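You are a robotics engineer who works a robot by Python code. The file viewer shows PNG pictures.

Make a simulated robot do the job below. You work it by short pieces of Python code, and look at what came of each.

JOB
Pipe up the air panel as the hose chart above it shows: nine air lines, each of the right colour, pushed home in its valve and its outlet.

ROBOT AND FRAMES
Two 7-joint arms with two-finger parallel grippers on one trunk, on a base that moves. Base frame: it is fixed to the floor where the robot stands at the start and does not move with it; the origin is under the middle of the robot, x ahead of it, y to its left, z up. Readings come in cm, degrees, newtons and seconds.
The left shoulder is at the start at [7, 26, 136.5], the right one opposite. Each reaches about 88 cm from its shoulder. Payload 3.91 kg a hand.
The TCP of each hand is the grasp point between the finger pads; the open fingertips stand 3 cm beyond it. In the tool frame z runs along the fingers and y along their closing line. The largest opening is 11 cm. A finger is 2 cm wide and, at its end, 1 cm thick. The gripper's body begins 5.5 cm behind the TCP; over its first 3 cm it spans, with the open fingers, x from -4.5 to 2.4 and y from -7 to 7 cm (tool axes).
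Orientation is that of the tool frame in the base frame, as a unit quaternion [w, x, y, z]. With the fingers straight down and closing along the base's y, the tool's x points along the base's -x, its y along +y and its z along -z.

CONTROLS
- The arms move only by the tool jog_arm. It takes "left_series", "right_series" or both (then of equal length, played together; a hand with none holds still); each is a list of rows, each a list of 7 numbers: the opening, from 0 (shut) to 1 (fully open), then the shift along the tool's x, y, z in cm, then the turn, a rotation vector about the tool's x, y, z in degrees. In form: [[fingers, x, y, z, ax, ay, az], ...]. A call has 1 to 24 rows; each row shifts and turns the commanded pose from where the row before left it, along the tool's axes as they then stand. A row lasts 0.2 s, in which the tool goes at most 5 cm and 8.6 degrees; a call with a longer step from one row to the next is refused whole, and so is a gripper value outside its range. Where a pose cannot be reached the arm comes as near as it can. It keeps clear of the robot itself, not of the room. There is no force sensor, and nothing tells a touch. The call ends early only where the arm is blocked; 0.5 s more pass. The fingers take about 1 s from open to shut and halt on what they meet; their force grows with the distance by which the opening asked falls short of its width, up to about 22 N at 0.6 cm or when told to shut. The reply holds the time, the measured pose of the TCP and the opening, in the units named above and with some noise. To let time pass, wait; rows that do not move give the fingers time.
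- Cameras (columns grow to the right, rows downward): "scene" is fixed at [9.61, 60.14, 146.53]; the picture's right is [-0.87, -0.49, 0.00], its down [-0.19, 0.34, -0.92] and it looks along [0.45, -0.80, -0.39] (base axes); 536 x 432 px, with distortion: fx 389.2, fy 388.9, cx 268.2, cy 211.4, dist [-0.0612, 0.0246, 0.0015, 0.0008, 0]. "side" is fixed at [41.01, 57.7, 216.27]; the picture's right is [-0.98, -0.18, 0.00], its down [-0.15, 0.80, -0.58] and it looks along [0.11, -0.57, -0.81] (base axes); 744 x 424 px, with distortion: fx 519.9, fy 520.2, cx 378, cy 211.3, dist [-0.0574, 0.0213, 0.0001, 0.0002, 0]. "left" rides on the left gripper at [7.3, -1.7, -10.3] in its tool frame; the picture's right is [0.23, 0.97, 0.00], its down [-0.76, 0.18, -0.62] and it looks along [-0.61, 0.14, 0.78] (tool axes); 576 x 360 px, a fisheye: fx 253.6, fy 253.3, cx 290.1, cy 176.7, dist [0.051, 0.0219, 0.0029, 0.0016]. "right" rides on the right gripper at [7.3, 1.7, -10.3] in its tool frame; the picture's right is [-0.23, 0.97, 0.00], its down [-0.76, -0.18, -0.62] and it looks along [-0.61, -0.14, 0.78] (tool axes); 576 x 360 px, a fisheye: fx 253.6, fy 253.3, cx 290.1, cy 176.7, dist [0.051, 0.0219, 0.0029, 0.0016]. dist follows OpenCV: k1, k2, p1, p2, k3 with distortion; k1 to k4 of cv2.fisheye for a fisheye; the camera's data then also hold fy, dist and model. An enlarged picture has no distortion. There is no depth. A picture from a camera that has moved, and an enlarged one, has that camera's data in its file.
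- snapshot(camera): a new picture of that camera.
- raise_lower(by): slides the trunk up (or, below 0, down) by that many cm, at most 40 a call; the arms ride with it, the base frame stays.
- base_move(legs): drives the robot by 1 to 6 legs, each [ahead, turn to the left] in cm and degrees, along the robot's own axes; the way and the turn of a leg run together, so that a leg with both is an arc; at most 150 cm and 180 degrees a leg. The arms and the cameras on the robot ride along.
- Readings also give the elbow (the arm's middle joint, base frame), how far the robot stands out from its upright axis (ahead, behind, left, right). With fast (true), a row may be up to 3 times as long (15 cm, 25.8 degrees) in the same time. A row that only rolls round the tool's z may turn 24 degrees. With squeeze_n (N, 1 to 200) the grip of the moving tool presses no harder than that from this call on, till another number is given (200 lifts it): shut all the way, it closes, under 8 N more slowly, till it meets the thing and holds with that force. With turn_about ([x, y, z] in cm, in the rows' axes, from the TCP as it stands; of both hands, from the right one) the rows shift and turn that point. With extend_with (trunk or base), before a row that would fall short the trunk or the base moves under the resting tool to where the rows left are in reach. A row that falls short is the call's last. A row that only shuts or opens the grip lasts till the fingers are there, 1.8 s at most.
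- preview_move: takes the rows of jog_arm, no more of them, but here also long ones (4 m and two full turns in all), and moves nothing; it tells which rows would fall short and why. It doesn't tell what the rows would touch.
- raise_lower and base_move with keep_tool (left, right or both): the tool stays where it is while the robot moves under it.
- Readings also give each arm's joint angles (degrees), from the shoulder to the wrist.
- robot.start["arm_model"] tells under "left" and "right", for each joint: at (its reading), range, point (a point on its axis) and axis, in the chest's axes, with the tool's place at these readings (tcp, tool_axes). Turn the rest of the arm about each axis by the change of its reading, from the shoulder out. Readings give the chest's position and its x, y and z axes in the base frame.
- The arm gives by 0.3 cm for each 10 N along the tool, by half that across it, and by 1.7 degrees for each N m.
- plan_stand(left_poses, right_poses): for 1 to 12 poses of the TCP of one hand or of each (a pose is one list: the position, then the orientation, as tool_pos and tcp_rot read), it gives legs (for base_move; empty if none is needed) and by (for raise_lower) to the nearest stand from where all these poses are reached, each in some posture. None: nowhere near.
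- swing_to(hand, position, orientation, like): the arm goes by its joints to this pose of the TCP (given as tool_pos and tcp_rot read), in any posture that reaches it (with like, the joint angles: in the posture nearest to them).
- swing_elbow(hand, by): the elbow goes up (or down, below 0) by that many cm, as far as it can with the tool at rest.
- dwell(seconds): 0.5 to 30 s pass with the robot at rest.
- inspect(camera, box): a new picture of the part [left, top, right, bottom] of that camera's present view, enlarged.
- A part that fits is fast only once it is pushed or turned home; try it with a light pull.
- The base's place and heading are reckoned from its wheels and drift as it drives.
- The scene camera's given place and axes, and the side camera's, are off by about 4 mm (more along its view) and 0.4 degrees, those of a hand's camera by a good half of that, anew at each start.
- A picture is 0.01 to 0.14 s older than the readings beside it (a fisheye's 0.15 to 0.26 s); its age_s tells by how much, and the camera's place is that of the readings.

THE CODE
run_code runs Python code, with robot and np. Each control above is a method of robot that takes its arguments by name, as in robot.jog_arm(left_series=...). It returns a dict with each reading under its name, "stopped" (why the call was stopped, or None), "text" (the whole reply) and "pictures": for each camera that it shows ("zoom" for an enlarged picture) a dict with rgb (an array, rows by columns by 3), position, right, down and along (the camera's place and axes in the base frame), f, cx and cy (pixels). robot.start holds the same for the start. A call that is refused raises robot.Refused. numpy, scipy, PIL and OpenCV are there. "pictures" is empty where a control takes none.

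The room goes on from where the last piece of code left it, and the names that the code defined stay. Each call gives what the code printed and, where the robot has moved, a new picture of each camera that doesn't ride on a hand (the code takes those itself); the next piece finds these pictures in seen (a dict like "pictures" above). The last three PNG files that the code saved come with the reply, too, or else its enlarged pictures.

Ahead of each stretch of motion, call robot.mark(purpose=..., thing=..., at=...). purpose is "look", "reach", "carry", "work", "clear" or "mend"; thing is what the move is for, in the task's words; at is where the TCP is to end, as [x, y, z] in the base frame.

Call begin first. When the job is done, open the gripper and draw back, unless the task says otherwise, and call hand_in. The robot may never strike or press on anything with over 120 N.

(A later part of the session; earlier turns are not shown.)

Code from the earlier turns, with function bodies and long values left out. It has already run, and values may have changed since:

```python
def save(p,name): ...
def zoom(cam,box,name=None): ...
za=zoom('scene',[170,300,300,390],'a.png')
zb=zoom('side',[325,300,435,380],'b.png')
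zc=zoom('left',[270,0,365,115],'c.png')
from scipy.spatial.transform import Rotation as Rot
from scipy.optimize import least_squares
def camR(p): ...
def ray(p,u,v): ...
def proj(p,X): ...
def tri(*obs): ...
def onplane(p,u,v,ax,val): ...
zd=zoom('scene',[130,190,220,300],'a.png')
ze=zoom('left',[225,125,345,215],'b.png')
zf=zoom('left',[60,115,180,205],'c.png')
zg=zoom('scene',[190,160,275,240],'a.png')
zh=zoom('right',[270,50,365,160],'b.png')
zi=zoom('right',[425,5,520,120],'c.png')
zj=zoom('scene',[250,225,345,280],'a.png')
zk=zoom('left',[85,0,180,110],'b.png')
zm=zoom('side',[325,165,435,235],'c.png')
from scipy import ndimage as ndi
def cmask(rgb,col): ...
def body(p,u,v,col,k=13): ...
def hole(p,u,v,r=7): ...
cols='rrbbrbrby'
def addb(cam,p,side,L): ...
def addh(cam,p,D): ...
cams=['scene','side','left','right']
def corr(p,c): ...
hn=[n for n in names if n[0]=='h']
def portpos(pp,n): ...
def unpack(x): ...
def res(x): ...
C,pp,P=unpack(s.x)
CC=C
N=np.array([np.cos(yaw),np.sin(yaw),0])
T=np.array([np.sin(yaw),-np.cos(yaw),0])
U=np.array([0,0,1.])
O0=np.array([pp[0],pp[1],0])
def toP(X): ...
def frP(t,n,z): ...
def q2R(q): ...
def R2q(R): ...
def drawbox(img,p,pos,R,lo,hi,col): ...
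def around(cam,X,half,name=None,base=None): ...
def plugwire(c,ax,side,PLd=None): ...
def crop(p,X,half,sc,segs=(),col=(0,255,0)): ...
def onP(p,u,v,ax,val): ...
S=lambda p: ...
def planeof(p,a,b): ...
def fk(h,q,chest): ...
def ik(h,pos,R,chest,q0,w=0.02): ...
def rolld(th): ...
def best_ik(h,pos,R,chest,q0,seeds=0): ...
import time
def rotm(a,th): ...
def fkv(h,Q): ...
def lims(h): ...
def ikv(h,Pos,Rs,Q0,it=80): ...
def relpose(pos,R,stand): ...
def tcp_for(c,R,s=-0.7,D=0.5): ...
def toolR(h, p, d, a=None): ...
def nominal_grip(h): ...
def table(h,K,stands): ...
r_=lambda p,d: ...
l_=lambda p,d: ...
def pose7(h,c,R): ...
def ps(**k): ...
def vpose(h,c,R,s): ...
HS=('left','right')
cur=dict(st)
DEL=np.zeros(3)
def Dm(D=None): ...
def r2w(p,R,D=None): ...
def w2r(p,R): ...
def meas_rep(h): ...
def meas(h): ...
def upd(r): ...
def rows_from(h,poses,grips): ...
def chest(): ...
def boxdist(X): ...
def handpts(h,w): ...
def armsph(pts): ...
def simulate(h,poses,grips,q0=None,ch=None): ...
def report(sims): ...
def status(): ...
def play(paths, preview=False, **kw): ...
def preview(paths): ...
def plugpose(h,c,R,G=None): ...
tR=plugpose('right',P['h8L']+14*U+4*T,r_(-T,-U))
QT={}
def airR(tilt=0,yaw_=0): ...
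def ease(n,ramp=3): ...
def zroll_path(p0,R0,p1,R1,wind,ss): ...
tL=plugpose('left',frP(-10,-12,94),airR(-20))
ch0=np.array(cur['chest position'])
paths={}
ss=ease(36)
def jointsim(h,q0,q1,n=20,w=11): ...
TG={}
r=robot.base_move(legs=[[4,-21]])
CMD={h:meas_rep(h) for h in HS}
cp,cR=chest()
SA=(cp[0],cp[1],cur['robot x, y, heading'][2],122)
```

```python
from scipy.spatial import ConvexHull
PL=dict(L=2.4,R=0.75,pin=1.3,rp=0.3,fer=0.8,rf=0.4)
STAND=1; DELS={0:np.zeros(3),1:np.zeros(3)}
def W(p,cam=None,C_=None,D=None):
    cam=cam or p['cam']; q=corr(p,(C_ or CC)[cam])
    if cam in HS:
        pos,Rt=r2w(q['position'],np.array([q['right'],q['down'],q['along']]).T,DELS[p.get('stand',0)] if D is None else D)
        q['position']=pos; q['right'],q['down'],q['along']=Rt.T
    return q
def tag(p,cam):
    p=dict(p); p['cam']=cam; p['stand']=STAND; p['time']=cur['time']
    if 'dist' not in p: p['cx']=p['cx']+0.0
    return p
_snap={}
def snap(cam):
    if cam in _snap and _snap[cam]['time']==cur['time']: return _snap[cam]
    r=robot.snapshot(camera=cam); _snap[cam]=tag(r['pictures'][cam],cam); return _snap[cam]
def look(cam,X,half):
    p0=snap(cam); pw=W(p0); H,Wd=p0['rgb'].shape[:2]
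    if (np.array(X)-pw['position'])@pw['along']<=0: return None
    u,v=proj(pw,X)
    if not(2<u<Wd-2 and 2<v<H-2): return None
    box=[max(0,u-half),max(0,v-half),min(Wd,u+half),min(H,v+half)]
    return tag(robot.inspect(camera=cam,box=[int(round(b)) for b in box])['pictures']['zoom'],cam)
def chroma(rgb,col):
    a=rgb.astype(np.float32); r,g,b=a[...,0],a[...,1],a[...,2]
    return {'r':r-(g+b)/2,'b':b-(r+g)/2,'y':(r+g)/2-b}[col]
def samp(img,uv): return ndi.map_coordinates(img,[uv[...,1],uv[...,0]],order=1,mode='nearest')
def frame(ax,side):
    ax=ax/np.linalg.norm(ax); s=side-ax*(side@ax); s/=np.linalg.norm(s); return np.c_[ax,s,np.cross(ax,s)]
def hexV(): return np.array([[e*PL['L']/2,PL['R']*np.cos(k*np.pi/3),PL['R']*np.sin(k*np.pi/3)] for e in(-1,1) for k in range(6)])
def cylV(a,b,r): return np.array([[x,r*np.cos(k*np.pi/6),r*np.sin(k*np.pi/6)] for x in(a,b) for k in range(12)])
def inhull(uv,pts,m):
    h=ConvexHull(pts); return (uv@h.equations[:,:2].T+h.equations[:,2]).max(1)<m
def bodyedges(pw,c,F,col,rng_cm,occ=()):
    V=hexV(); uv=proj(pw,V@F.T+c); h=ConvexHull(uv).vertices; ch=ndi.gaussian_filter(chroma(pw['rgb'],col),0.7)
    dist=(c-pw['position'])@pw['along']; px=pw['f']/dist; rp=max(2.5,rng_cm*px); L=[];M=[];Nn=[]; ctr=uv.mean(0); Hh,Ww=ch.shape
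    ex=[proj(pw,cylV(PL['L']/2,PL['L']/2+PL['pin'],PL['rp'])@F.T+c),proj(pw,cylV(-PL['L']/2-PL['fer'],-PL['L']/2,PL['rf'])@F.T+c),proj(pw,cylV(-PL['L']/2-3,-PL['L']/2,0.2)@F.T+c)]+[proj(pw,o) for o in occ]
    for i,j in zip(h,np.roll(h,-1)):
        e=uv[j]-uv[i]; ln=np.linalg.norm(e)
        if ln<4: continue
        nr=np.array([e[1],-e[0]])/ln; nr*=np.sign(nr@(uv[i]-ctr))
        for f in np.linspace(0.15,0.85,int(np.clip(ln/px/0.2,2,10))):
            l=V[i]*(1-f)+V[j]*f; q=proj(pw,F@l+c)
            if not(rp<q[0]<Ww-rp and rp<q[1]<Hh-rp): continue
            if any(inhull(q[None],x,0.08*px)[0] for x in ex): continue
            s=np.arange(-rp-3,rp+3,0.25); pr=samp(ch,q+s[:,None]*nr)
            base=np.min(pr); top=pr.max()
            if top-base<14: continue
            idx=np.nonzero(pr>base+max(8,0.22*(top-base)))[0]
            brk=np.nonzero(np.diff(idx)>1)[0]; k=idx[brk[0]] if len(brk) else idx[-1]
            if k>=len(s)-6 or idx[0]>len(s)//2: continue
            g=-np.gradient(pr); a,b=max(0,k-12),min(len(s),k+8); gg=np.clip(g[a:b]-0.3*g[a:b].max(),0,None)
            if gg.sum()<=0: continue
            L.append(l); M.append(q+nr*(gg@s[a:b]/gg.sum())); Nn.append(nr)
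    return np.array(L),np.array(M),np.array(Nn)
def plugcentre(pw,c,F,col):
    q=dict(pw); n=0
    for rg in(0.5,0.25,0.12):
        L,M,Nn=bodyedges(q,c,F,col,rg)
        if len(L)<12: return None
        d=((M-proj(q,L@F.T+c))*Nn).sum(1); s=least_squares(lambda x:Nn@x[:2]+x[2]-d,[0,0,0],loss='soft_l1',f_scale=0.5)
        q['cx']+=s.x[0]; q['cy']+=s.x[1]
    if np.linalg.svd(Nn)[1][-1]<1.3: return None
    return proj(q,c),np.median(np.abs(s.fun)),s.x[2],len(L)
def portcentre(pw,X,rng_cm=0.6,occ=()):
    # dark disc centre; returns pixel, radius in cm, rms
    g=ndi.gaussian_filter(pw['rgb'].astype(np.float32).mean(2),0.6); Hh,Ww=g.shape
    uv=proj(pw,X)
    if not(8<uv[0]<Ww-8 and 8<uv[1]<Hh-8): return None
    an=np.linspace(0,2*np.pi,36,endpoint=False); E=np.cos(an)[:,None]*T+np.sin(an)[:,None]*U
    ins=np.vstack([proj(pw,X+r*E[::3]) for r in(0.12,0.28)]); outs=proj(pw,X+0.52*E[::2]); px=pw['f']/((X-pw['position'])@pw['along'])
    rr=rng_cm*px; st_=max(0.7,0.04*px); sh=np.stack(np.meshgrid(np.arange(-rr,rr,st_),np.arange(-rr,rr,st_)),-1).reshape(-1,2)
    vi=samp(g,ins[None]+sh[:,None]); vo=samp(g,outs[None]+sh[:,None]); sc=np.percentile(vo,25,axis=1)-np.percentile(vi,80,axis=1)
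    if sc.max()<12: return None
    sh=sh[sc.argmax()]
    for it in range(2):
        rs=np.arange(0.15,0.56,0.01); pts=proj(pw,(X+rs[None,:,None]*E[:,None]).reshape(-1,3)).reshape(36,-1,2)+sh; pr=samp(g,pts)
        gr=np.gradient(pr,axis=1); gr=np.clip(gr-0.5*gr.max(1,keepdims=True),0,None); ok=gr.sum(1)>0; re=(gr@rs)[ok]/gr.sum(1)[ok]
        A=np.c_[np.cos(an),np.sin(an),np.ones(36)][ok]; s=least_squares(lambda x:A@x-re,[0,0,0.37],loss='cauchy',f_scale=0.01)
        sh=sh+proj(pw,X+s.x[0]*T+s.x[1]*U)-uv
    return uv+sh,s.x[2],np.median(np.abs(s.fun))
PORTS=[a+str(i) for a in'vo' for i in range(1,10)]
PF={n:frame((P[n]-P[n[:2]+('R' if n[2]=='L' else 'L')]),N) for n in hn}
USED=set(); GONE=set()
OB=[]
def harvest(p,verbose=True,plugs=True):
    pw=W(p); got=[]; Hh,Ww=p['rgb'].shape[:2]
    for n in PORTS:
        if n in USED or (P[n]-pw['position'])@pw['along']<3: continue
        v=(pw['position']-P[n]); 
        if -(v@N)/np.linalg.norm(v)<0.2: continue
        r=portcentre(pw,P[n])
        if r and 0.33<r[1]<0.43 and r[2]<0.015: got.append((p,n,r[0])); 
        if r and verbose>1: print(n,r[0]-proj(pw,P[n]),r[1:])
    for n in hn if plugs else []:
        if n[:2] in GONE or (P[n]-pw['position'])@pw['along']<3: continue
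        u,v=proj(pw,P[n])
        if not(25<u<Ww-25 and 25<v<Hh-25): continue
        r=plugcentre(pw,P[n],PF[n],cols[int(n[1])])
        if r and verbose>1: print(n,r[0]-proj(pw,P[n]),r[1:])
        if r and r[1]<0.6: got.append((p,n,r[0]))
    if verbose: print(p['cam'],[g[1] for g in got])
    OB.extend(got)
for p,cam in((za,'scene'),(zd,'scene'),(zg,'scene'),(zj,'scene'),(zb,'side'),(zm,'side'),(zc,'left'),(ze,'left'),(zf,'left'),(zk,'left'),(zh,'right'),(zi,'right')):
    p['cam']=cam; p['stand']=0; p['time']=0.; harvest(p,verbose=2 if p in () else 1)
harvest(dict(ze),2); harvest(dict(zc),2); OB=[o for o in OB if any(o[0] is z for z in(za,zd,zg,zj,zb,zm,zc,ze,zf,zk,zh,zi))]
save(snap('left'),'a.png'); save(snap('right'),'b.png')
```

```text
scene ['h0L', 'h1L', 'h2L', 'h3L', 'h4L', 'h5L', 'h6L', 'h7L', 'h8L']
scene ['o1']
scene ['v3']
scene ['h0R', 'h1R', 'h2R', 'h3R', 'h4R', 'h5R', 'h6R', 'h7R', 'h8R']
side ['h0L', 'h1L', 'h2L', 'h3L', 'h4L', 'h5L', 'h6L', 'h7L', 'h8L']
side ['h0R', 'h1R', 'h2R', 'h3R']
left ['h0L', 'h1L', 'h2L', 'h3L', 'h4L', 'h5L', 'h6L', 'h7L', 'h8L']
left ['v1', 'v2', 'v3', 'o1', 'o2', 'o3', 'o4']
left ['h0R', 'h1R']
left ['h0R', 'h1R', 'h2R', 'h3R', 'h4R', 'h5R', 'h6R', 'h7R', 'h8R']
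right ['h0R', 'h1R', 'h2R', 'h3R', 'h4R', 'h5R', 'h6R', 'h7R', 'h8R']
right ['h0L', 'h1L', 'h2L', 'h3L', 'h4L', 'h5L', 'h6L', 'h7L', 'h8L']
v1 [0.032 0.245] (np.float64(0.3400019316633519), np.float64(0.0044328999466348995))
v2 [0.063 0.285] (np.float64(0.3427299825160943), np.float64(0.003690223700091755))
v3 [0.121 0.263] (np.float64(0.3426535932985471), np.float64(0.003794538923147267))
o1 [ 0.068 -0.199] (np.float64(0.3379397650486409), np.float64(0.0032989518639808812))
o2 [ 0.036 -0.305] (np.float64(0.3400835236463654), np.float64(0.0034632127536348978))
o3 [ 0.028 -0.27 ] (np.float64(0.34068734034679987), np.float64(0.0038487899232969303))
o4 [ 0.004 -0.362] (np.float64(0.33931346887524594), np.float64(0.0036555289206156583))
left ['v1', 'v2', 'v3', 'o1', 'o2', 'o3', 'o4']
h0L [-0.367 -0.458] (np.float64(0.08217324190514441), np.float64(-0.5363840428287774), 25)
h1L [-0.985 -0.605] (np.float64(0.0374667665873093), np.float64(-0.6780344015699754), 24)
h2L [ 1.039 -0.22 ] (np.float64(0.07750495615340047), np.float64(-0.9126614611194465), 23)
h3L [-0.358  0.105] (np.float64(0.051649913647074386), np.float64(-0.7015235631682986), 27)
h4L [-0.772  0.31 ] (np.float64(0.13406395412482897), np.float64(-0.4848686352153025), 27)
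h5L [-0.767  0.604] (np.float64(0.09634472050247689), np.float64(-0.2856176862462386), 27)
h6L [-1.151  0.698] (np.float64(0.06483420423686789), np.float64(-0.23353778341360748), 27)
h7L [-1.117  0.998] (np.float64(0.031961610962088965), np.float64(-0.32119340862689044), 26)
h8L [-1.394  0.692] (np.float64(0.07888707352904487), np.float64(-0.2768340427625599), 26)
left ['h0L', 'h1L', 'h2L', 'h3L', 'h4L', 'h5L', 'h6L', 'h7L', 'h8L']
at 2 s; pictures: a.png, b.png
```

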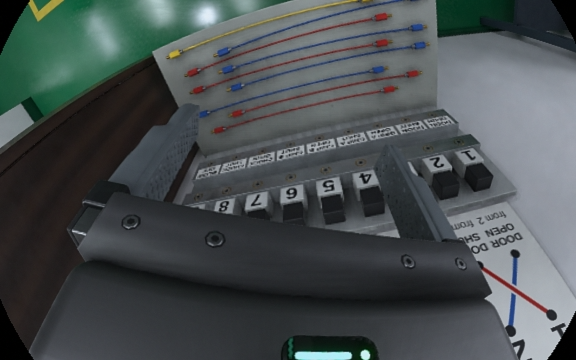

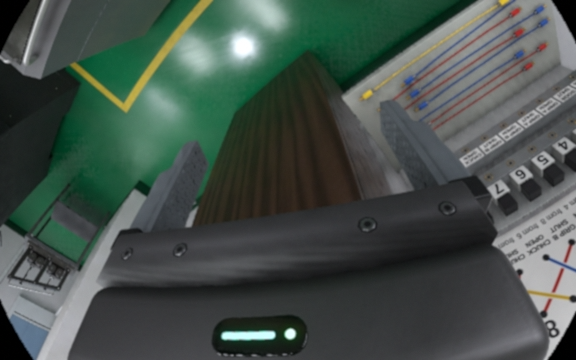

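```python
def harvest(p,verbose=True,plugs=True,rng=0.6):
    pw=W(p); got=[]; Hh,Ww=p['rgb'].shape[:2]
    have={o[1] for o in OB if o[0]['cam']==p['cam'] and (p['cam'] not in HS or o[0]['time']==p['time'])}
    for n in PORTS:
        if n in USED or n in have or (P[n]-pw['position'])@pw['along']<3: continue
        v=(pw['position']-P[n])
        if -(v@N)/np.linalg.norm(v)<0.2: continue
        r=portcentre(pw,P[n],rng)
        if r and 0.29<r[1]<0.39 and r[2]<0.012: got.append((p,n,r[0]))
        if r and verbose>1: print(n,r[0]-proj(pw,P[n]),r[1:])
    for n in hn if plugs else []:
        if n[:2] in GONE or n in have or (P[n]-pw['position'])@pw['along']<3: continue
        u,v=proj(pw,P[n])
        if not(25<u<Ww-25 and 25<v<Hh-25): continue
        r=plugcentre(pw,P[n],PF[n],cols[int(n[1])])
        if r and verbose>1: print(n,r[0]-proj(pw,P[n]),r[1:])
        if r and r[1]<0.6: got.append((p,n,r[0]))
    if verbose: print(p['cam'],[g[1] for g in got])
    OB.extend(got)
for p in(zd,zg,zf): harvest(p)
def survey(cam,targets,half,**k):
    for X in targets:
        p=look(cam,X,half)
        if p is not None: harvest(p,**k)
mid=lambda *a:np.mean([P[x] for x in a],0)
survey('scene',[mid('v2','o2'),mid('v7','o7')],40)
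survey('side',[mid('h2R','h8R')],45)
survey('left',[mid('v2','o2'),mid('v5','o5'),mid('v8','o8'),mid('h1L','h7L'),mid('h0R','h8R')],45,rng=1.0)
survey('right',[mid('v5','o5'),mid('h1L','h7L'),mid('h0R','h8R')],45,rng=1.0)
PZ=89.0; PPAR=np.array(pp); NOISE={}
def bundle(verbose=True):
    global CC,P,PPAR,PZ,N,T,O0,DEL,NOISE
    pics=[]; 
    for o in OB:
        if not any(o[0] is q for q in pics): pics.append(o[0])
    keys=sorted({(p['cam'],p['time']) for p in pics if p['cam'] in HS}); ns=max(DELS)
    grp=[(p,[o[1] for o in OB if o[0] is p],np.array([o[2] for o in OB if o[0] is p])) for p in pics]
    nb=31+2*len(hn); 
    x0=np.r_[np.concatenate([CC[c] for c in cams]),PPAR,PZ,np.concatenate([P[n][:2] for n in hn]),np.concatenate([DELS[i] for i in range(1,ns+1)]),np.concatenate([NOISE.get(k,np.zeros(6)) for k in keys])]
    def un(x):
        C_={c:x[6*i:6*i+6] for i,c in enumerate(cams)}; Pn={n:np.r_[x[31+2*i:33+2*i],x[30]] for i,n in enumerate(hn)}
        for n in PORTS: Pn[n]=portpos(x[24:30],n)
        D={0:np.zeros(3)}; D.update({i:x[nb+3*(i-1):nb+3*i] for i in range(1,ns+1)})
        Z={k:x[nb+3*ns+6*i:nb+3*ns+6*i+6] for i,k in enumerate(keys)}; return C_,Pn,D,Z
    def rs(x,det=False):
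        C_,Pn,D,Z=un(x); r=[]
        for p,nm,uv in grp:
            cam=p['cam']; c={cam:C_[cam]+Z.get((cam,p['time']),0)}; pw=W(p,C_=c,D=D[p['stand']]); X=np.array([Pn[n] for n in nm])
            px=pw['f']/((X-pw['position'])@pw['along']); sg=np.array([np.hypot(0.25,q*(0.015 if n[0]=='h' else 0.006)) for n,q in zip(nm,px)])
            e=(np.atleast_2d(proj(pw,X))-uv)/sg[:,None]; r.append(e.ravel())
            if det:
                for n,ee in zip(nm,e):
                    if np.abs(ee).max()>3.5: print('  outlier',cam,p['time'],n,ee.round(1))
        no=sum(len(a) for a in r); r=[np.concatenate(r)]; r[0]=np.sign(r[0])*np.sqrt(2*4*np.log1p(r[0]**2/8))
        for c in cams: r.append(C_[c]/(np.array([.3,.3,.6,.3,.3,.3])*(1 if c in('scene','side') else .55)))
        for i in range(1,ns+1): r.append((D[i]-D[i-1])/[0.5,0.5,0.5])
        for k in keys: r.append(Z[k]/[.035,.035,.035,.07,.07,.07])
        r.append((x[31:nb]-x0[31:nb])/2)
        return np.concatenate(r)
    s=least_squares(rs,x0,max_nfev=12,x_scale=1.0); C_,Pn,D,Z=un(s.x); rs(s.x,verbose)
    CC=C_; P.update(Pn); PPAR=s.x[24:30]; PZ=s.x[30]; DELS.update(D); DEL=DELS[STAND]; NOISE=Z
    yw=PPAR[2]; N=np.array([np.cos(yw),np.sin(yw),0]); T=np.array([np.sin(yw),-np.cos(yw),0]); O0=np.array([PPAR[0],PPAR[1],0])
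    sd=np.sqrt(np.diag(np.linalg.inv(s.jac.T@s.jac)))
    if verbose:
        print('rms',np.sqrt(np.mean(s.fun**2)).round(2),'panel',PPAR,np.degrees(yw).round(2),'PZ',PZ.round(3),'sd',sd[24:31],'DEL',DEL)
        for i,c in enumerate(cams): print(c,CC[c],'sd',sd[6*i:6*i+6])
        print('noise rms',np.sqrt(np.mean(np.array(list(Z.values()))**2,0)))
t0=time.time(); bundle(); print(time.time()-t0)
save(snap('left'),'a.png')
```

```text
scene ['v1', 'v2', 'v4', 'v5', 'v6', 'o2', 'o3', 'o4', 'o5', 'o6', 'o7']
scene ['v7', 'v8', 'v9', 'o8', 'o9']
left ['v8', 'v9', 'o8', 'o9']
scene []
scene []
side ['h4R', 'h5R', 'h6R', 'h7R', 'h8R']
left ['v1', 'v2', 'o1', 'o2', 'o3', 'h0L']
left ['v4', 'v5', 'v6', 'o4', 'o5', 'o6']
left ['v7', 'v8', 'v9', 'o7', 'o8', 'o9']
left ['h1L', 'h2L', 'h3L', 'h4L', 'h5L', 'h6L', 'h7L', 'h8L']
left ['h2R', 'h4R', 'h6R', 'h7R']
right ['v4', 'v5', 'v6', 'v7', 'o2', 'o3', 'o4', 'o5', 'o6']
right ['h1L', 'h2L', 'h3L', 'h4L', 'h5L', 'h6L', 'h7L', 'h8L']
right ['h3R', 'h5R', 'h7R', 'h8R']
  outlier left 1.8 h6R [ 6.8 -2.6]
  outlier left 1.8 h7R [12.5 -5.6]
rms 0.66 panel [ 63.602  12.128   0.119   6.218 110.163  99.13 ] 6.81 PZ 88.781 sd [0.165 0.144 0.002 0.021 0.2   0.226 0.252] DEL [-0.059 -0.636 -0.338]
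scene [-0.364 -0.247  0.315  0.104 -0.213 -0.02 ] sd [0.161 0.17  0.269 0.018 0.087 0.044]
side [-0.037  0.061 -0.195 -0.084  0.204  0.124] sd [0.202 0.189 0.361 0.062 0.079 0.092]
left [-0.048 -0.188  0.09  -0.1    0.091  0.123] sd [0.116 0.108 0.173 0.053 0.072 0.081]
right [ 0.031  0.04  -0.241 -0.173  0.32   0.019] sd [0.14  0.115 0.182 0.058 0.078 0.082]
noise rms [0.026 0.05  0.028 0.034 0.06  0.04 ]
10.21694564819336
at 2 s; pictures: a.png
```

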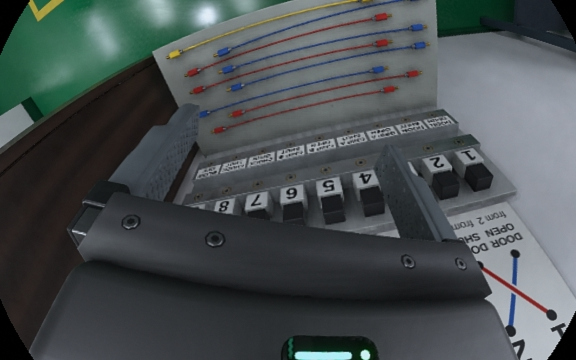

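```python
OB=[o for o in OB if not(o[0]['cam']=='left' and o[0]['time']==1.8 and o[1] in('h6R','h7R'))]
dz=np.array([0,0,136.4-122])
tR=plugpose('right',P['h8L']+14*U+4*T,r_(-T,-U)); tL=plugpose('left',frP(-10,-12,94),airR(-20))
ss=ease(40); paths={}
for h,tg in(('left',tL),('right',tR)):
    ps_,ph=zroll_path(*r2w(*CMD[h]),tg[0]+dz,tg[1],-1,ss); print(ph)
    if h=='left': ps_=[(p-N*5*np.sin(np.pi*s),R) for (p,R),s in zip(ps_,ss)]
    paths[h]=(ps_,list(1+(0.3-1)*ss)); s=simulate(h,*paths[h]); report({h:s})
    for o in s[::4]: print(o['q'].round(),round(o['e'],1),o['el'].round())
    preview({h:paths[h]})
```

```text
-298.0169581634542
left err 9.69 margin 0 q_end [ 34.  99. -77. 124.  -2.  26.  53.] el [ 33.  57. 139.] {}
[ 148.   -2. -127.  100.  -39.   51. -162.] 0.0 [ 39.   9. 167.]
[ 139.   10. -111.  112.  -54.   36. -134.] 0.0 [ 45.  15. 164.]
[ 135.   20. -108.  126.  -53.   24.  -97.] 0.0 [ 48.  21. 162.]
[ 134.   29. -109.  138.  -50.   13.  -63.] 0.0 [ 50.  26. 159.]
[ 133.   38. -116.  144.  -45.    1.  -35.] 3.3 [ 50.  32. 157.]
[ 129.   53. -118.  144.  -45.   -6.  -14.] 8.7 [ 49.  40. 151.]
[ 118.   72. -114.  144.  -46.   -7.    0.] 9.4 [ 45.  49. 142.]
[ 90.  88. -95. 144. -41.  -3.  10.] 4.8 [ 38.  54. 136.]
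[ 49.  97. -72. 140. -23.   7.  21.] 0.0 [ 33.  56. 138.]
[ 38. 100. -76. 129.  -7.  20.  42.] 0.0 [ 32.  57. 139.]
preview: left hand would fall short: row 10, 11, 12, 13, 14, 15, 16, 17, 18, 19 (row 10: joint 3, 4 at its end (1 is at the shoulder); short by 0.4 cm and 2.0 degrees; another posture of the arm reaches the last pose; with extend_with the robot looks for a place from which the rows are in reach)
-297.9771757579243
right err 20.32 margin 0 q_end [-66. 147.  67. 121. -22.  13. -91.] el [ 23. -56. 149.] {}
[ -6. 138.  28. 125. -69.  47. 148.] 0.0 [ -2. -53. 165.]
[-13. 136.  38. 129. -66.  47. 132.] 0.0 [  0. -54. 164.]
[-23. 135.  50. 131. -63.  46. 112.] 0.0 [  4. -56. 162.]
[-33. 136.  61. 133. -59.  43.  91.] 0.0 [  8. -57. 160.]
[-42. 140.  68. 133. -53.  39.  67.] 0.0 [ 13. -56. 158.]
[-49. 145.  71. 132. -48.  34.  42.] 0.0 [ 18. -55. 157.]
[-55. 147.  73. 130. -43.  29.  14.] 2.6 [ 21. -55. 155.]
[-60. 147.  72. 127. -37.  24. -16.] 7.2 [ 22. -55. 152.]
[-63. 147.  70. 125. -31.  19. -47.] 12.3 [ 23. -56. 150.]
[-66. 147.  68. 122. -24.  15. -78.] 17.8 [ 23. -56. 149.]
preview: right hand would fall short: row 15, 16, 17, 18, 19, 20, 21, 22, 23, 24 (row 15: joint 2 at its end (1 is at the shoulder); short by 2.5 cm and 14.0 degrees; the last pose is in reach with the trunk moved by -45.0 cm; with extend_with the robot looks for a place from which the rows are in reach)
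at 2 s; pictures: scene, side
```

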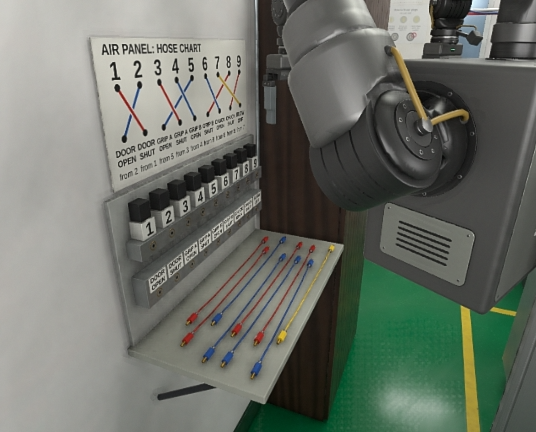

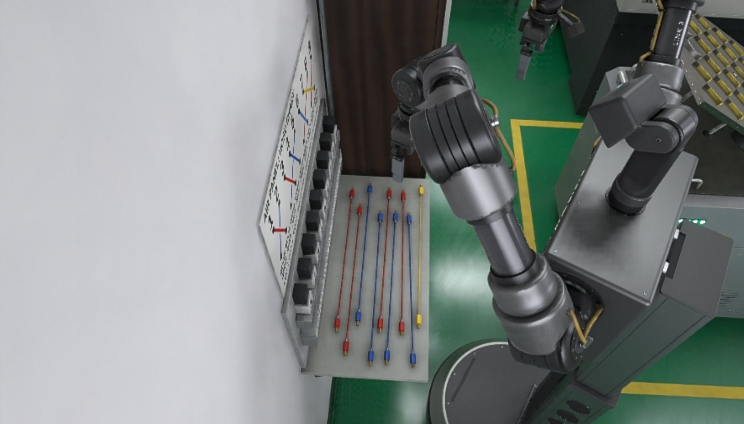

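```python
ss=ease(38); h='left'
base_,ph=zroll_path(*r2w(*CMD[h]),tL[0]+dz,tL[1],-1,ss)
for bn,bu in((2,-8),(3,-10),(0,-12)):
    ps_=[(p+(N*bn+U*bu)*np.sin(np.pi*s),R) for (p,R),s in zip(base_,ss)]
    pa={h:(ps_,list(1+(0.3-1)*ss))}; s=simulate(h,*pa[h]); report({h:s}); ok=preview(pa)
    if (bn,bu)==(2,-8): PLeft=pa
cp,cR=chest(); h='right'
for off in((14,4,0),(14,2,-5),(18,0,-4),(12,8,-4)):
  tg=plugpose('right',P['h8L']+off[0]*U+off[1]*T+off[2]*N,r_(-T,-U))
  Q,e,m,pts=ikv(h,(cR.T@(tg[0]+dz-cp))[None],(cR.T@tg[1])[None],[QT[h]]); s=jointsim(h,np.array(cur[h+'_joint angles']),Q[0]); print(off); report({h:s})
```

```text
left err 0.01 margin 5 q_end [ 35.  99. -78. 124.  -2.  26.  53.] el [ 32.  57. 139.] {'Hvalves': (3.57, 22), 'Hwall': (5.94, 24), 'Awall': (3.89, 15)}
preview: every row is in reach
left err 0.01 margin 8 q_end [ 34.  99. -77. 124.  -2.  26.  53.] el [ 33.  57. 139.] {'Huprail': (5.39, 24), 'Hvalves': (2.41, 22), 'Hwall': (5.08, 24), 'Awall': (3.38, 15)}
preview: every row is in reach
left err 0.01 margin 4 q_end [ 33.  99. -77. 124.  -2.  26.  53.] el [ 33.  56. 139.] {'Hvalves': (5.2, 22), 'Awall': (2.82, 15)}
preview: every row is in reach
(14, 4, 0)
right err 0.00 margin 0 q_end [102.   9. -98. 113. -40.  15. -96.] el [ 35. -44. 144.] {'Hcab': (2.16, 12), 'Acab': (3.56, 13)}
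(14, 2, -5)
right err 0.00 margin 0 q_end [102.   9. -96. 123. -40.   8. -88.] el [ 35. -44. 144.] {'Hcab': (4.61, 11), 'Acab': (5.42, 18)}
(18, 0, -4)
right err 0.00 margin 0 q_end [107.   6. -94. 120. -38.  12. -83.] el [ 35. -42. 147.] {'Hcab': (3.36, 11), 'Acab': (5.24, 12)}
(12, 8, -4)
right err 0.00 margin 0 q_end [ 99.  17. -99. 123. -40.  12. -97.] el [ 32. -49. 142.] {'Hcab': (3.32, 12), 'Acab': (5.99, 19)}
at 2 s; pictures: scene, side
```

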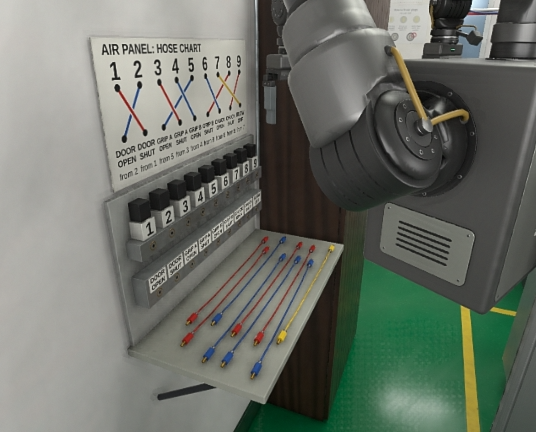

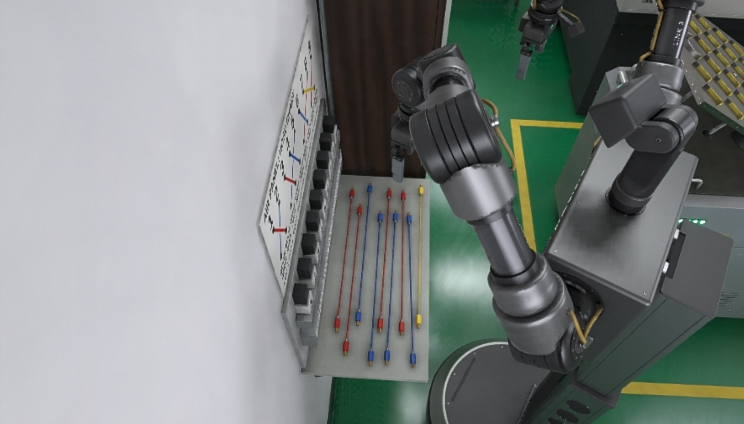

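```python
def sub(paths,a,b): return {h:(p[a:b],g[a:b]) for h,(p,g) in paths.items()}
robot.mark(purpose='reach',thing='ready place for the second end of the yellow air line',at=[float(x) for x in w2r(tL[0]+dz,tL[1])[0]])
r=play(sub(PLeft,0,19)); status()
if not r['stopped']:
    survey('left',[mid('v2','o2'),mid('v5','o5'),mid('v8','o8'),mid('h1L','h7L'),mid('h0R','h8R')],45,rng=1.0); save(snap('left'),'a.png')
    r=play(sub(PLeft,19,38)); status()
    survey('left',[mid('v2','o2'),mid('v5','o5'),mid('h0L','h2L'),mid('h5L','h8L'),mid('h0R','h8R')],45,rng=1.0); save(snap('left'),'b.png')
```

```text
Traceback (most recent call last):
  File "code34", line 4, in <module>
    r=play(sub(PLeft,0,19)); status()
  File "code25", line 79, in play
    r=robot.jog_arm(**args,**kw); upd(r)
Refused: row 4 steps farther than a row can; nothing moved
at 2 s; pictures: scene, side
```

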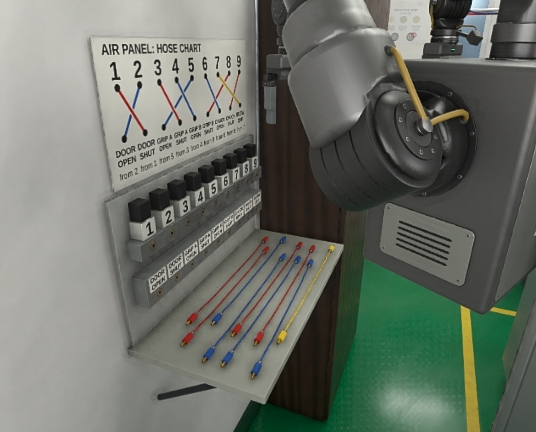

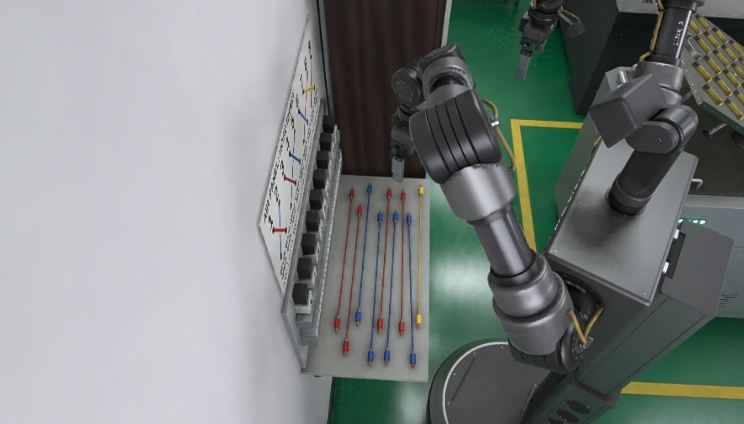

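```python
ss=ease(40,2); h='left'
base_,ph=zroll_path(*r2w(*CMD[h]),tL[0]+dz,tL[1],-1,ss)
PLeft={h:([(p+(N*2-U*8)*np.sin(np.pi*s),R) for (p,R),s in zip(base_,ss)],list(1+(0.3-1)*ss))}
rw=np.array(rows_from(h,*PLeft[h])); print(np.linalg.norm(rw[:,4:],axis=1).max())
r=play(sub(PLeft,0,20)); status()
if not r['stopped']:
    survey('left',[mid('v2','o2'),mid('v5','o5'),mid('v8','o8'),mid('h1L','h7L'),mid('h0R','h8R')],45,rng=1.0); save(snap('left'),'a.png')
    r=play(sub(PLeft,20,40)); status()
    survey('left',[mid('v2','o2'),mid('v5','o5'),mid('h0L','h2L'),mid('h5L','h8L'),mid('h0R','h8R')],45,rng=1.0); save(snap('left'),'b.png')
```

```text
7.96827706357552
left tcpP [  7.045 -13.779 114.24 ] w 7.1 off [ 0.063  0.085 -0.064] [0.04 0.1  0.03] q [ 116.   52. -125.  138.  -40.  -10.  -43.] el [ 52.  39. 146.]
right tcpP [ 57.07  -47.468 137.12 ] w 10.98 off [ 0.092  0.009 -0.18 ] [0. 0. 0.] q [ -7. 137.  30. 125. -71.  46. 149.] el [ -2. -53. 164.]
t 6.3 chest [4.13, -0.69, 136.42] [4.04, -0.98, -21.0]
left ['v2', 'o2']
left []
left tcpP [-11.939 -11.901 109.75 ] w 3.3 off [ 0.12   0.1   -0.027] [-0.04  0.09  0.08] q [  95.  102. -125.  124.  -19.   26.   51.] el [ 29.  58. 134.]
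right tcpP [ 57.058 -47.487 137.12 ] w 10.98 off [ 0.079 -0.009 -0.18 ] [0. 0. 0.] q [ -7. 137.  30. 125. -71.  46. 149.] el [ -2. -53. 164.]
t 11.0 chest [4.11, -0.67, 136.42] [4.04, -0.98, -21.0]
left ['v2', 'o2', 'o3', 'o4', 'o6']
left ['v7', 'o5']
left ['o7', 'h0R', 'h1R', 'h2R', 'h3R', 'h4R', 'h5R', 'h6R', 'h7R', 'h8R']
at 11 s; pictures: scene, side, a.png, b.png
```

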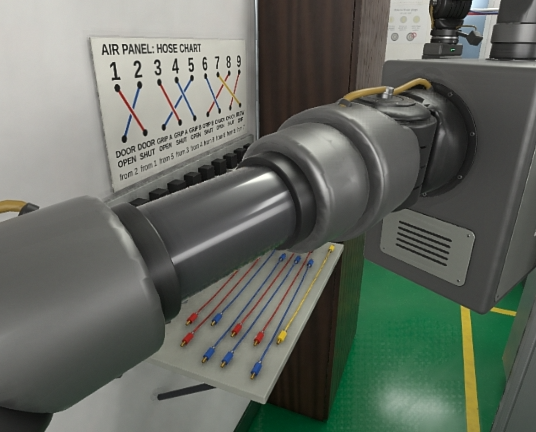

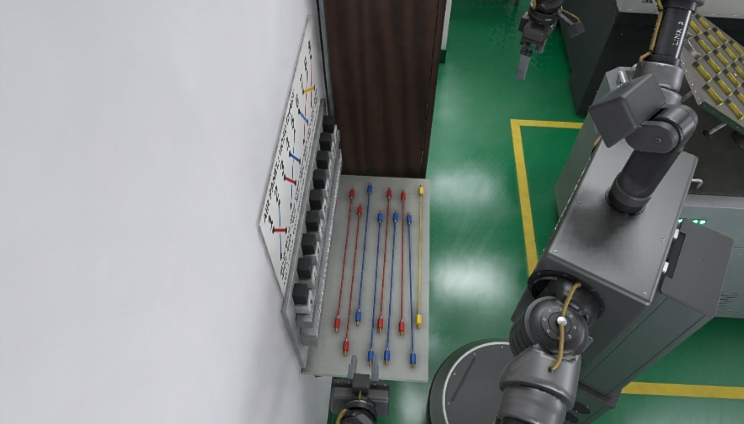

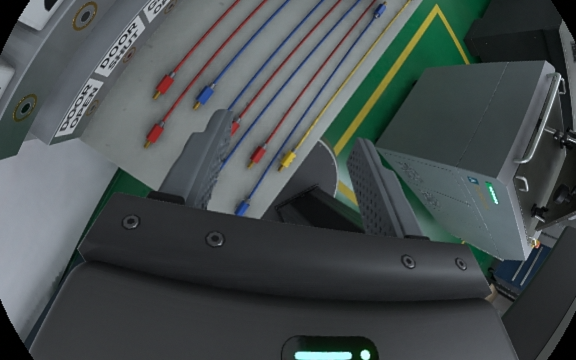

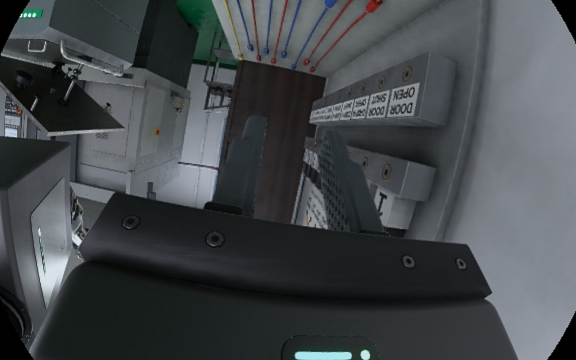

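```python
CMD['left']=CMD['left']
cp,cR=chest(); h='right'
tg=plugpose('right',P['h8L']+14*U+2*T-5*N,r_(-T,-U))
Q,e,m,pts=ikv(h,(cR.T@(tg[0]+dz-cp))[None],(cR.T@tg[1])[None],[QT[h]])
sR=jointsim(h,np.array(cur[h+'_joint angles']),Q[0]); report({'right':sR,'left':jointsim('left',np.array(cur['left_joint angles']),np.array(cur['left_joint angles']))})
pr,Rr=w2r(tg[0]+dz,tg[1])
robot.mark(purpose='reach',thing='yellow air line, first plug',at=[float(x) for x in w2r(*plugpose('right',P['h8L'],r_(-T,-U)))[0]])
r=robot.swing_to(hand='right',position=[float(x) for x in pr],orientation=R2q(Rr),like=[float(x) for x in Q[0]]); upd(r); print(r['stopped'])
CMD['right']=(pr,Rr); status(); save(snap('right'),'a.png')
```

```text
right err 0.00 margin 0 q_end [102.   9. -96. 124. -40.   7. -88.] el [ 35. -44. 144.] {'Hcab': (4.51, 11), 'Acab': (5.27, 18)}
left err 0.00 margin 0 q_end [  95.  102. -125.  124.  -19.   26.   51.] el [ 29.  58. 134.] {}
arm-arm 20.9 at 19
Traceback (most recent call last):
  File "code36", line 9, in <module>
    r=robot.swing_to(hand='right',position=[float(x) for x in pr],orientation=R2q(Rr),like=[float(x) for x in Q[0]]); upd(r); print(r['stopped'])
Refused: it found no way there; nothing moved
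at 11 s; pictures: scene, side
```

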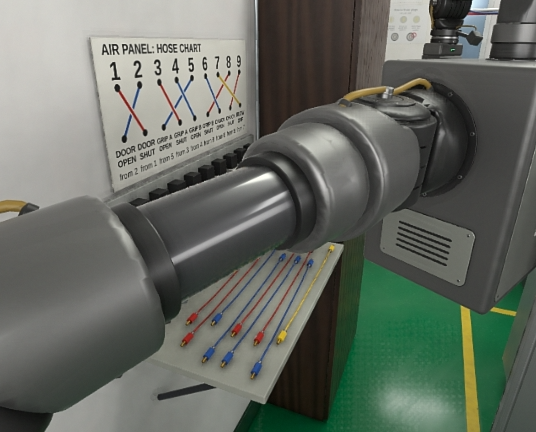

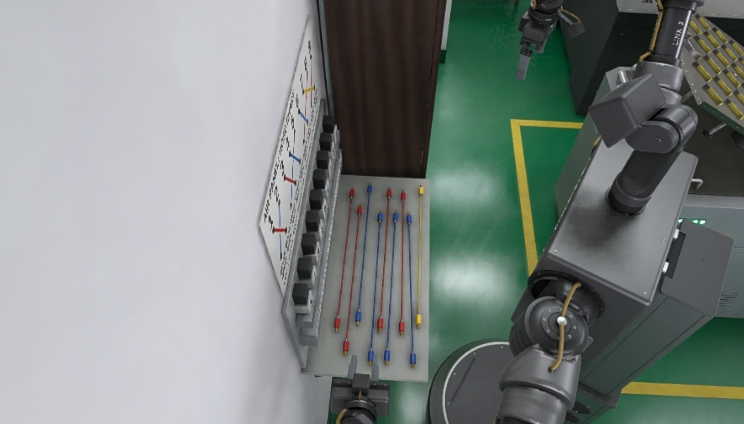

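```python
o=sR[9]; print(o['q'].round(),o['p'],toP(o['p']))
# check the rest by rows first (own model)
ss=ease(22,2); ps_,ph=zroll_path(o['p'],o['R'],tR[0]+dz,tR[1],0,ss); print(ph)
s=simulate('right',ps_,list(1+(0.25-1)*ss),q0=o['q']); report({'right':s})
pr,Rr=w2r(o['p'],o['R'])
r=robot.swing_to(hand='right',position=[float(x) for x in pr],orientation=R2q(Rr),like=[float(x) for x in o['q']]); upd(r); print(r['stopped'])
CMD['right']=(pr,Rr); status(); save(snap('right'),'a.png')
```

```text
[ 45.  76. -30. 124. -56.  28.  37.] [ 33.163 -44.358 122.953] [ 52.477 -36.924 122.953]
-174.88618916770747
right err 0.00 margin 10 q_end [102.   9. -98. 114. -40.  15. -95.] el [ 35. -44. 144.] {'Acab': (5.5, 19)}
None
left tcpP [-11.91  -11.915 109.78 ] w 3.3 off [0.148 0.086 0.003] [-0.    0.05  0.01] q [  98.  102. -127.  124.  -20.   26.   51.] el [ 29.  58. 134.]
right tcpP [ 52.559 -36.834 123.   ] w 10.98 off [0.082 0.091 0.047] [-0.06 -0.21 -0.13] q [ 43.  75. -28. 124. -57.  28.  37.] el [ -3. -65. 130.]
t 13.8 chest [3.97, -0.72, 136.44] [4.04, -0.98, -21.0]
at 14 s; pictures: scene, side, a.png
```

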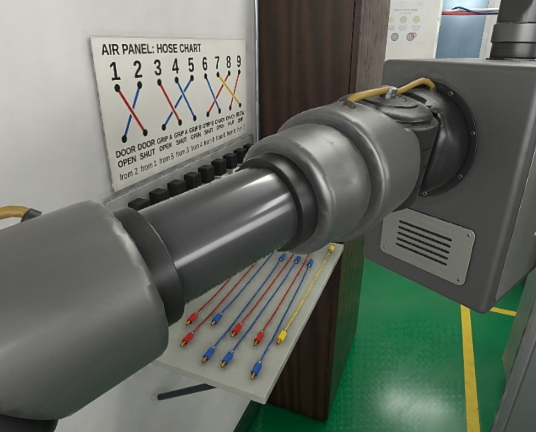

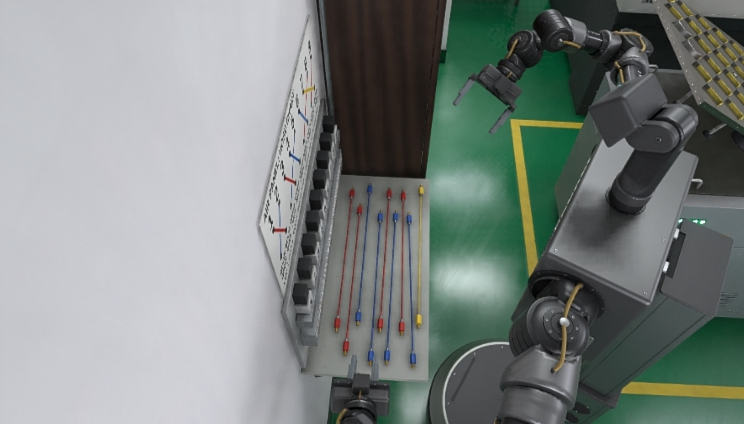

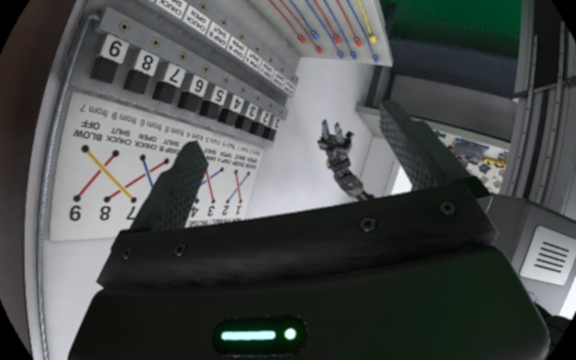

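```python
survey('right',[mid('v2','o2'),mid('v6','o6'),mid('v8','o9'),mid('h1L','h7L'),mid('h6R','h3R')],45,rng=1.0)
ss=ease(24,2); ps_,ph=zroll_path(*r2w(*CMD['right']),tR[0]+dz,tR[1],0,ss); PRight={'right':(ps_,list(1+(0.25-1)*ss))}
rw=np.array(rows_from('right',*PRight['right'])); print(np.linalg.norm(rw[:,4:],axis=1).max())
report({'right':simulate('right',*PRight['right'])}); preview(PRight); save(snap('right'),'a.png')
```

```text
right ['v1', 'v2', 'v3', 'v4', 'o1', 'o2', 'o3', 'o4', 'h1L']
right ['v5', 'v6', 'v7', 'o5', 'o6', 'o7']
right ['v8', 'v9', 'o8']
right ['h0L', 'h2L', 'h3L', 'h5L', 'h6L', 'h7L']
8.031552093087646
right err 0.00 margin 10 q_end [101.   9. -98. 113. -40.  15. -96.] el [ 35. -44. 144.] {'Acab': (5.57, 21)}
preview: every row is in reach
at 14 s; pictures: scene, side, a.png
```

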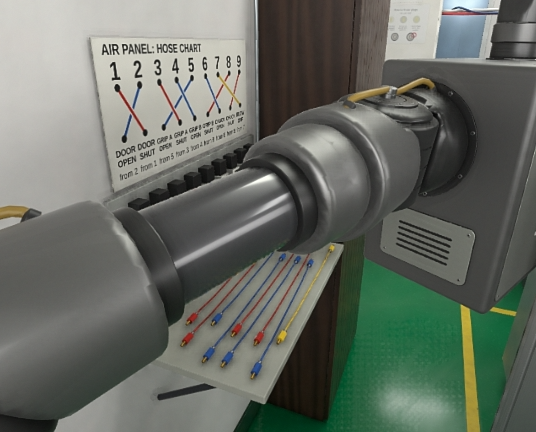

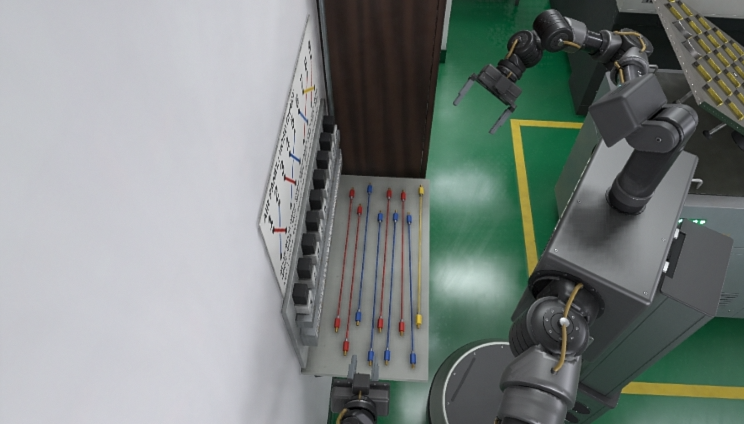

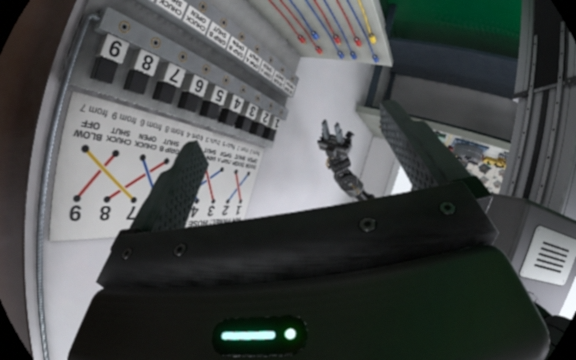

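```python
r=play(PRight); status()
survey('right',[mid('h0L','h2L'),mid('h3L','h5L'),mid('h6L','h8L'),mid('o1','o2')],45,rng=1.0)
def trunk(by):
    z0=cur['chest position'][2]; r=robot.raise_lower(by=by); upd(r)
    for h in HS: CMD[h]=(CMD[h][0]+[0,0,by],CMD[h][1])
    print(r['stopped'])
trunk(-14.4); status()
survey('right',[P['h0L'],P['h2L'],mid('h3L','h5L'),P['h4L'],P['h7L'],mid('h6L','h8L'),mid('o1','o2')],45,rng=1.0)
survey('left',[mid('o1','o2'),mid('h0L','h2L'),P['h1L'],mid('h3L','h5L'),mid('h6L','h8L'),mid('h0R','h8R')],45,rng=1.0)
save(snap('left'),'a.png'); save(snap('right'),'b.png')
```

```text
left tcpP [-11.945 -11.87  109.74 ] w 3.3 off [ 0.114  0.131 -0.037] [-0.    0.05  0.01] q [  98.  102. -127.  124.  -20.   26.   51.] el [ 29.  58. 134.]
right tcpP [ 14.064 -24.345 119.53 ] w 2.81 off [-0.127 -0.03  -0.112] [ 0.04 -0.17  0.21] q [  83.    7.  -72.  111.  -70.    9. -102.] el [ 36. -42. 133.]
t 19.4 chest [4.03, -0.65, 136.63] [4.04, -0.97, -21.0]
right ['h0L', 'h1L', 'h2L']
right ['h3L', 'h5L']
right ['h8L']
right ['o1', 'o2']
None
left tcpP [-11.956 -11.879  95.37 ] w 3.3 off [ 0.102  0.122 -0.007] [-0.    0.05  0.01] q [  98.  102. -128.  124.  -20.   26.   51.] el [ 28.  58. 119.]
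right tcpP [ 14.26  -24.309 105.24 ] w 2.81 off [ 0.069  0.007 -0.002] [ 0.04 -0.17  0.21] q [  83.    7.  -72.  111.  -70.    9. -102.] el [ 36. -43. 118.]
t 21.6 chest [3.97, -0.73, 122.44] [4.04, -0.97, -21.0]
right ['h0L', 'h1L', 'h2L']
right []
right ['h3L', 'h5L']
right ['h4L']
right ['h7L']
right ['h6L', 'h8L']
right ['o1', 'o2']
left ['o1']
left ['h0L', 'h0R', 'h1L', 'h1R', 'h2L']
left []
left ['h3L', 'h3R', 'h4L', 'h4R', 'h5L', 'h5R', 'h6L', 'h6R', 'h7R', 'h8R']
left ['h7L', 'h8L']
left ['h2R']
at 22 s; pictures: scene, side, a.png, b.png
```

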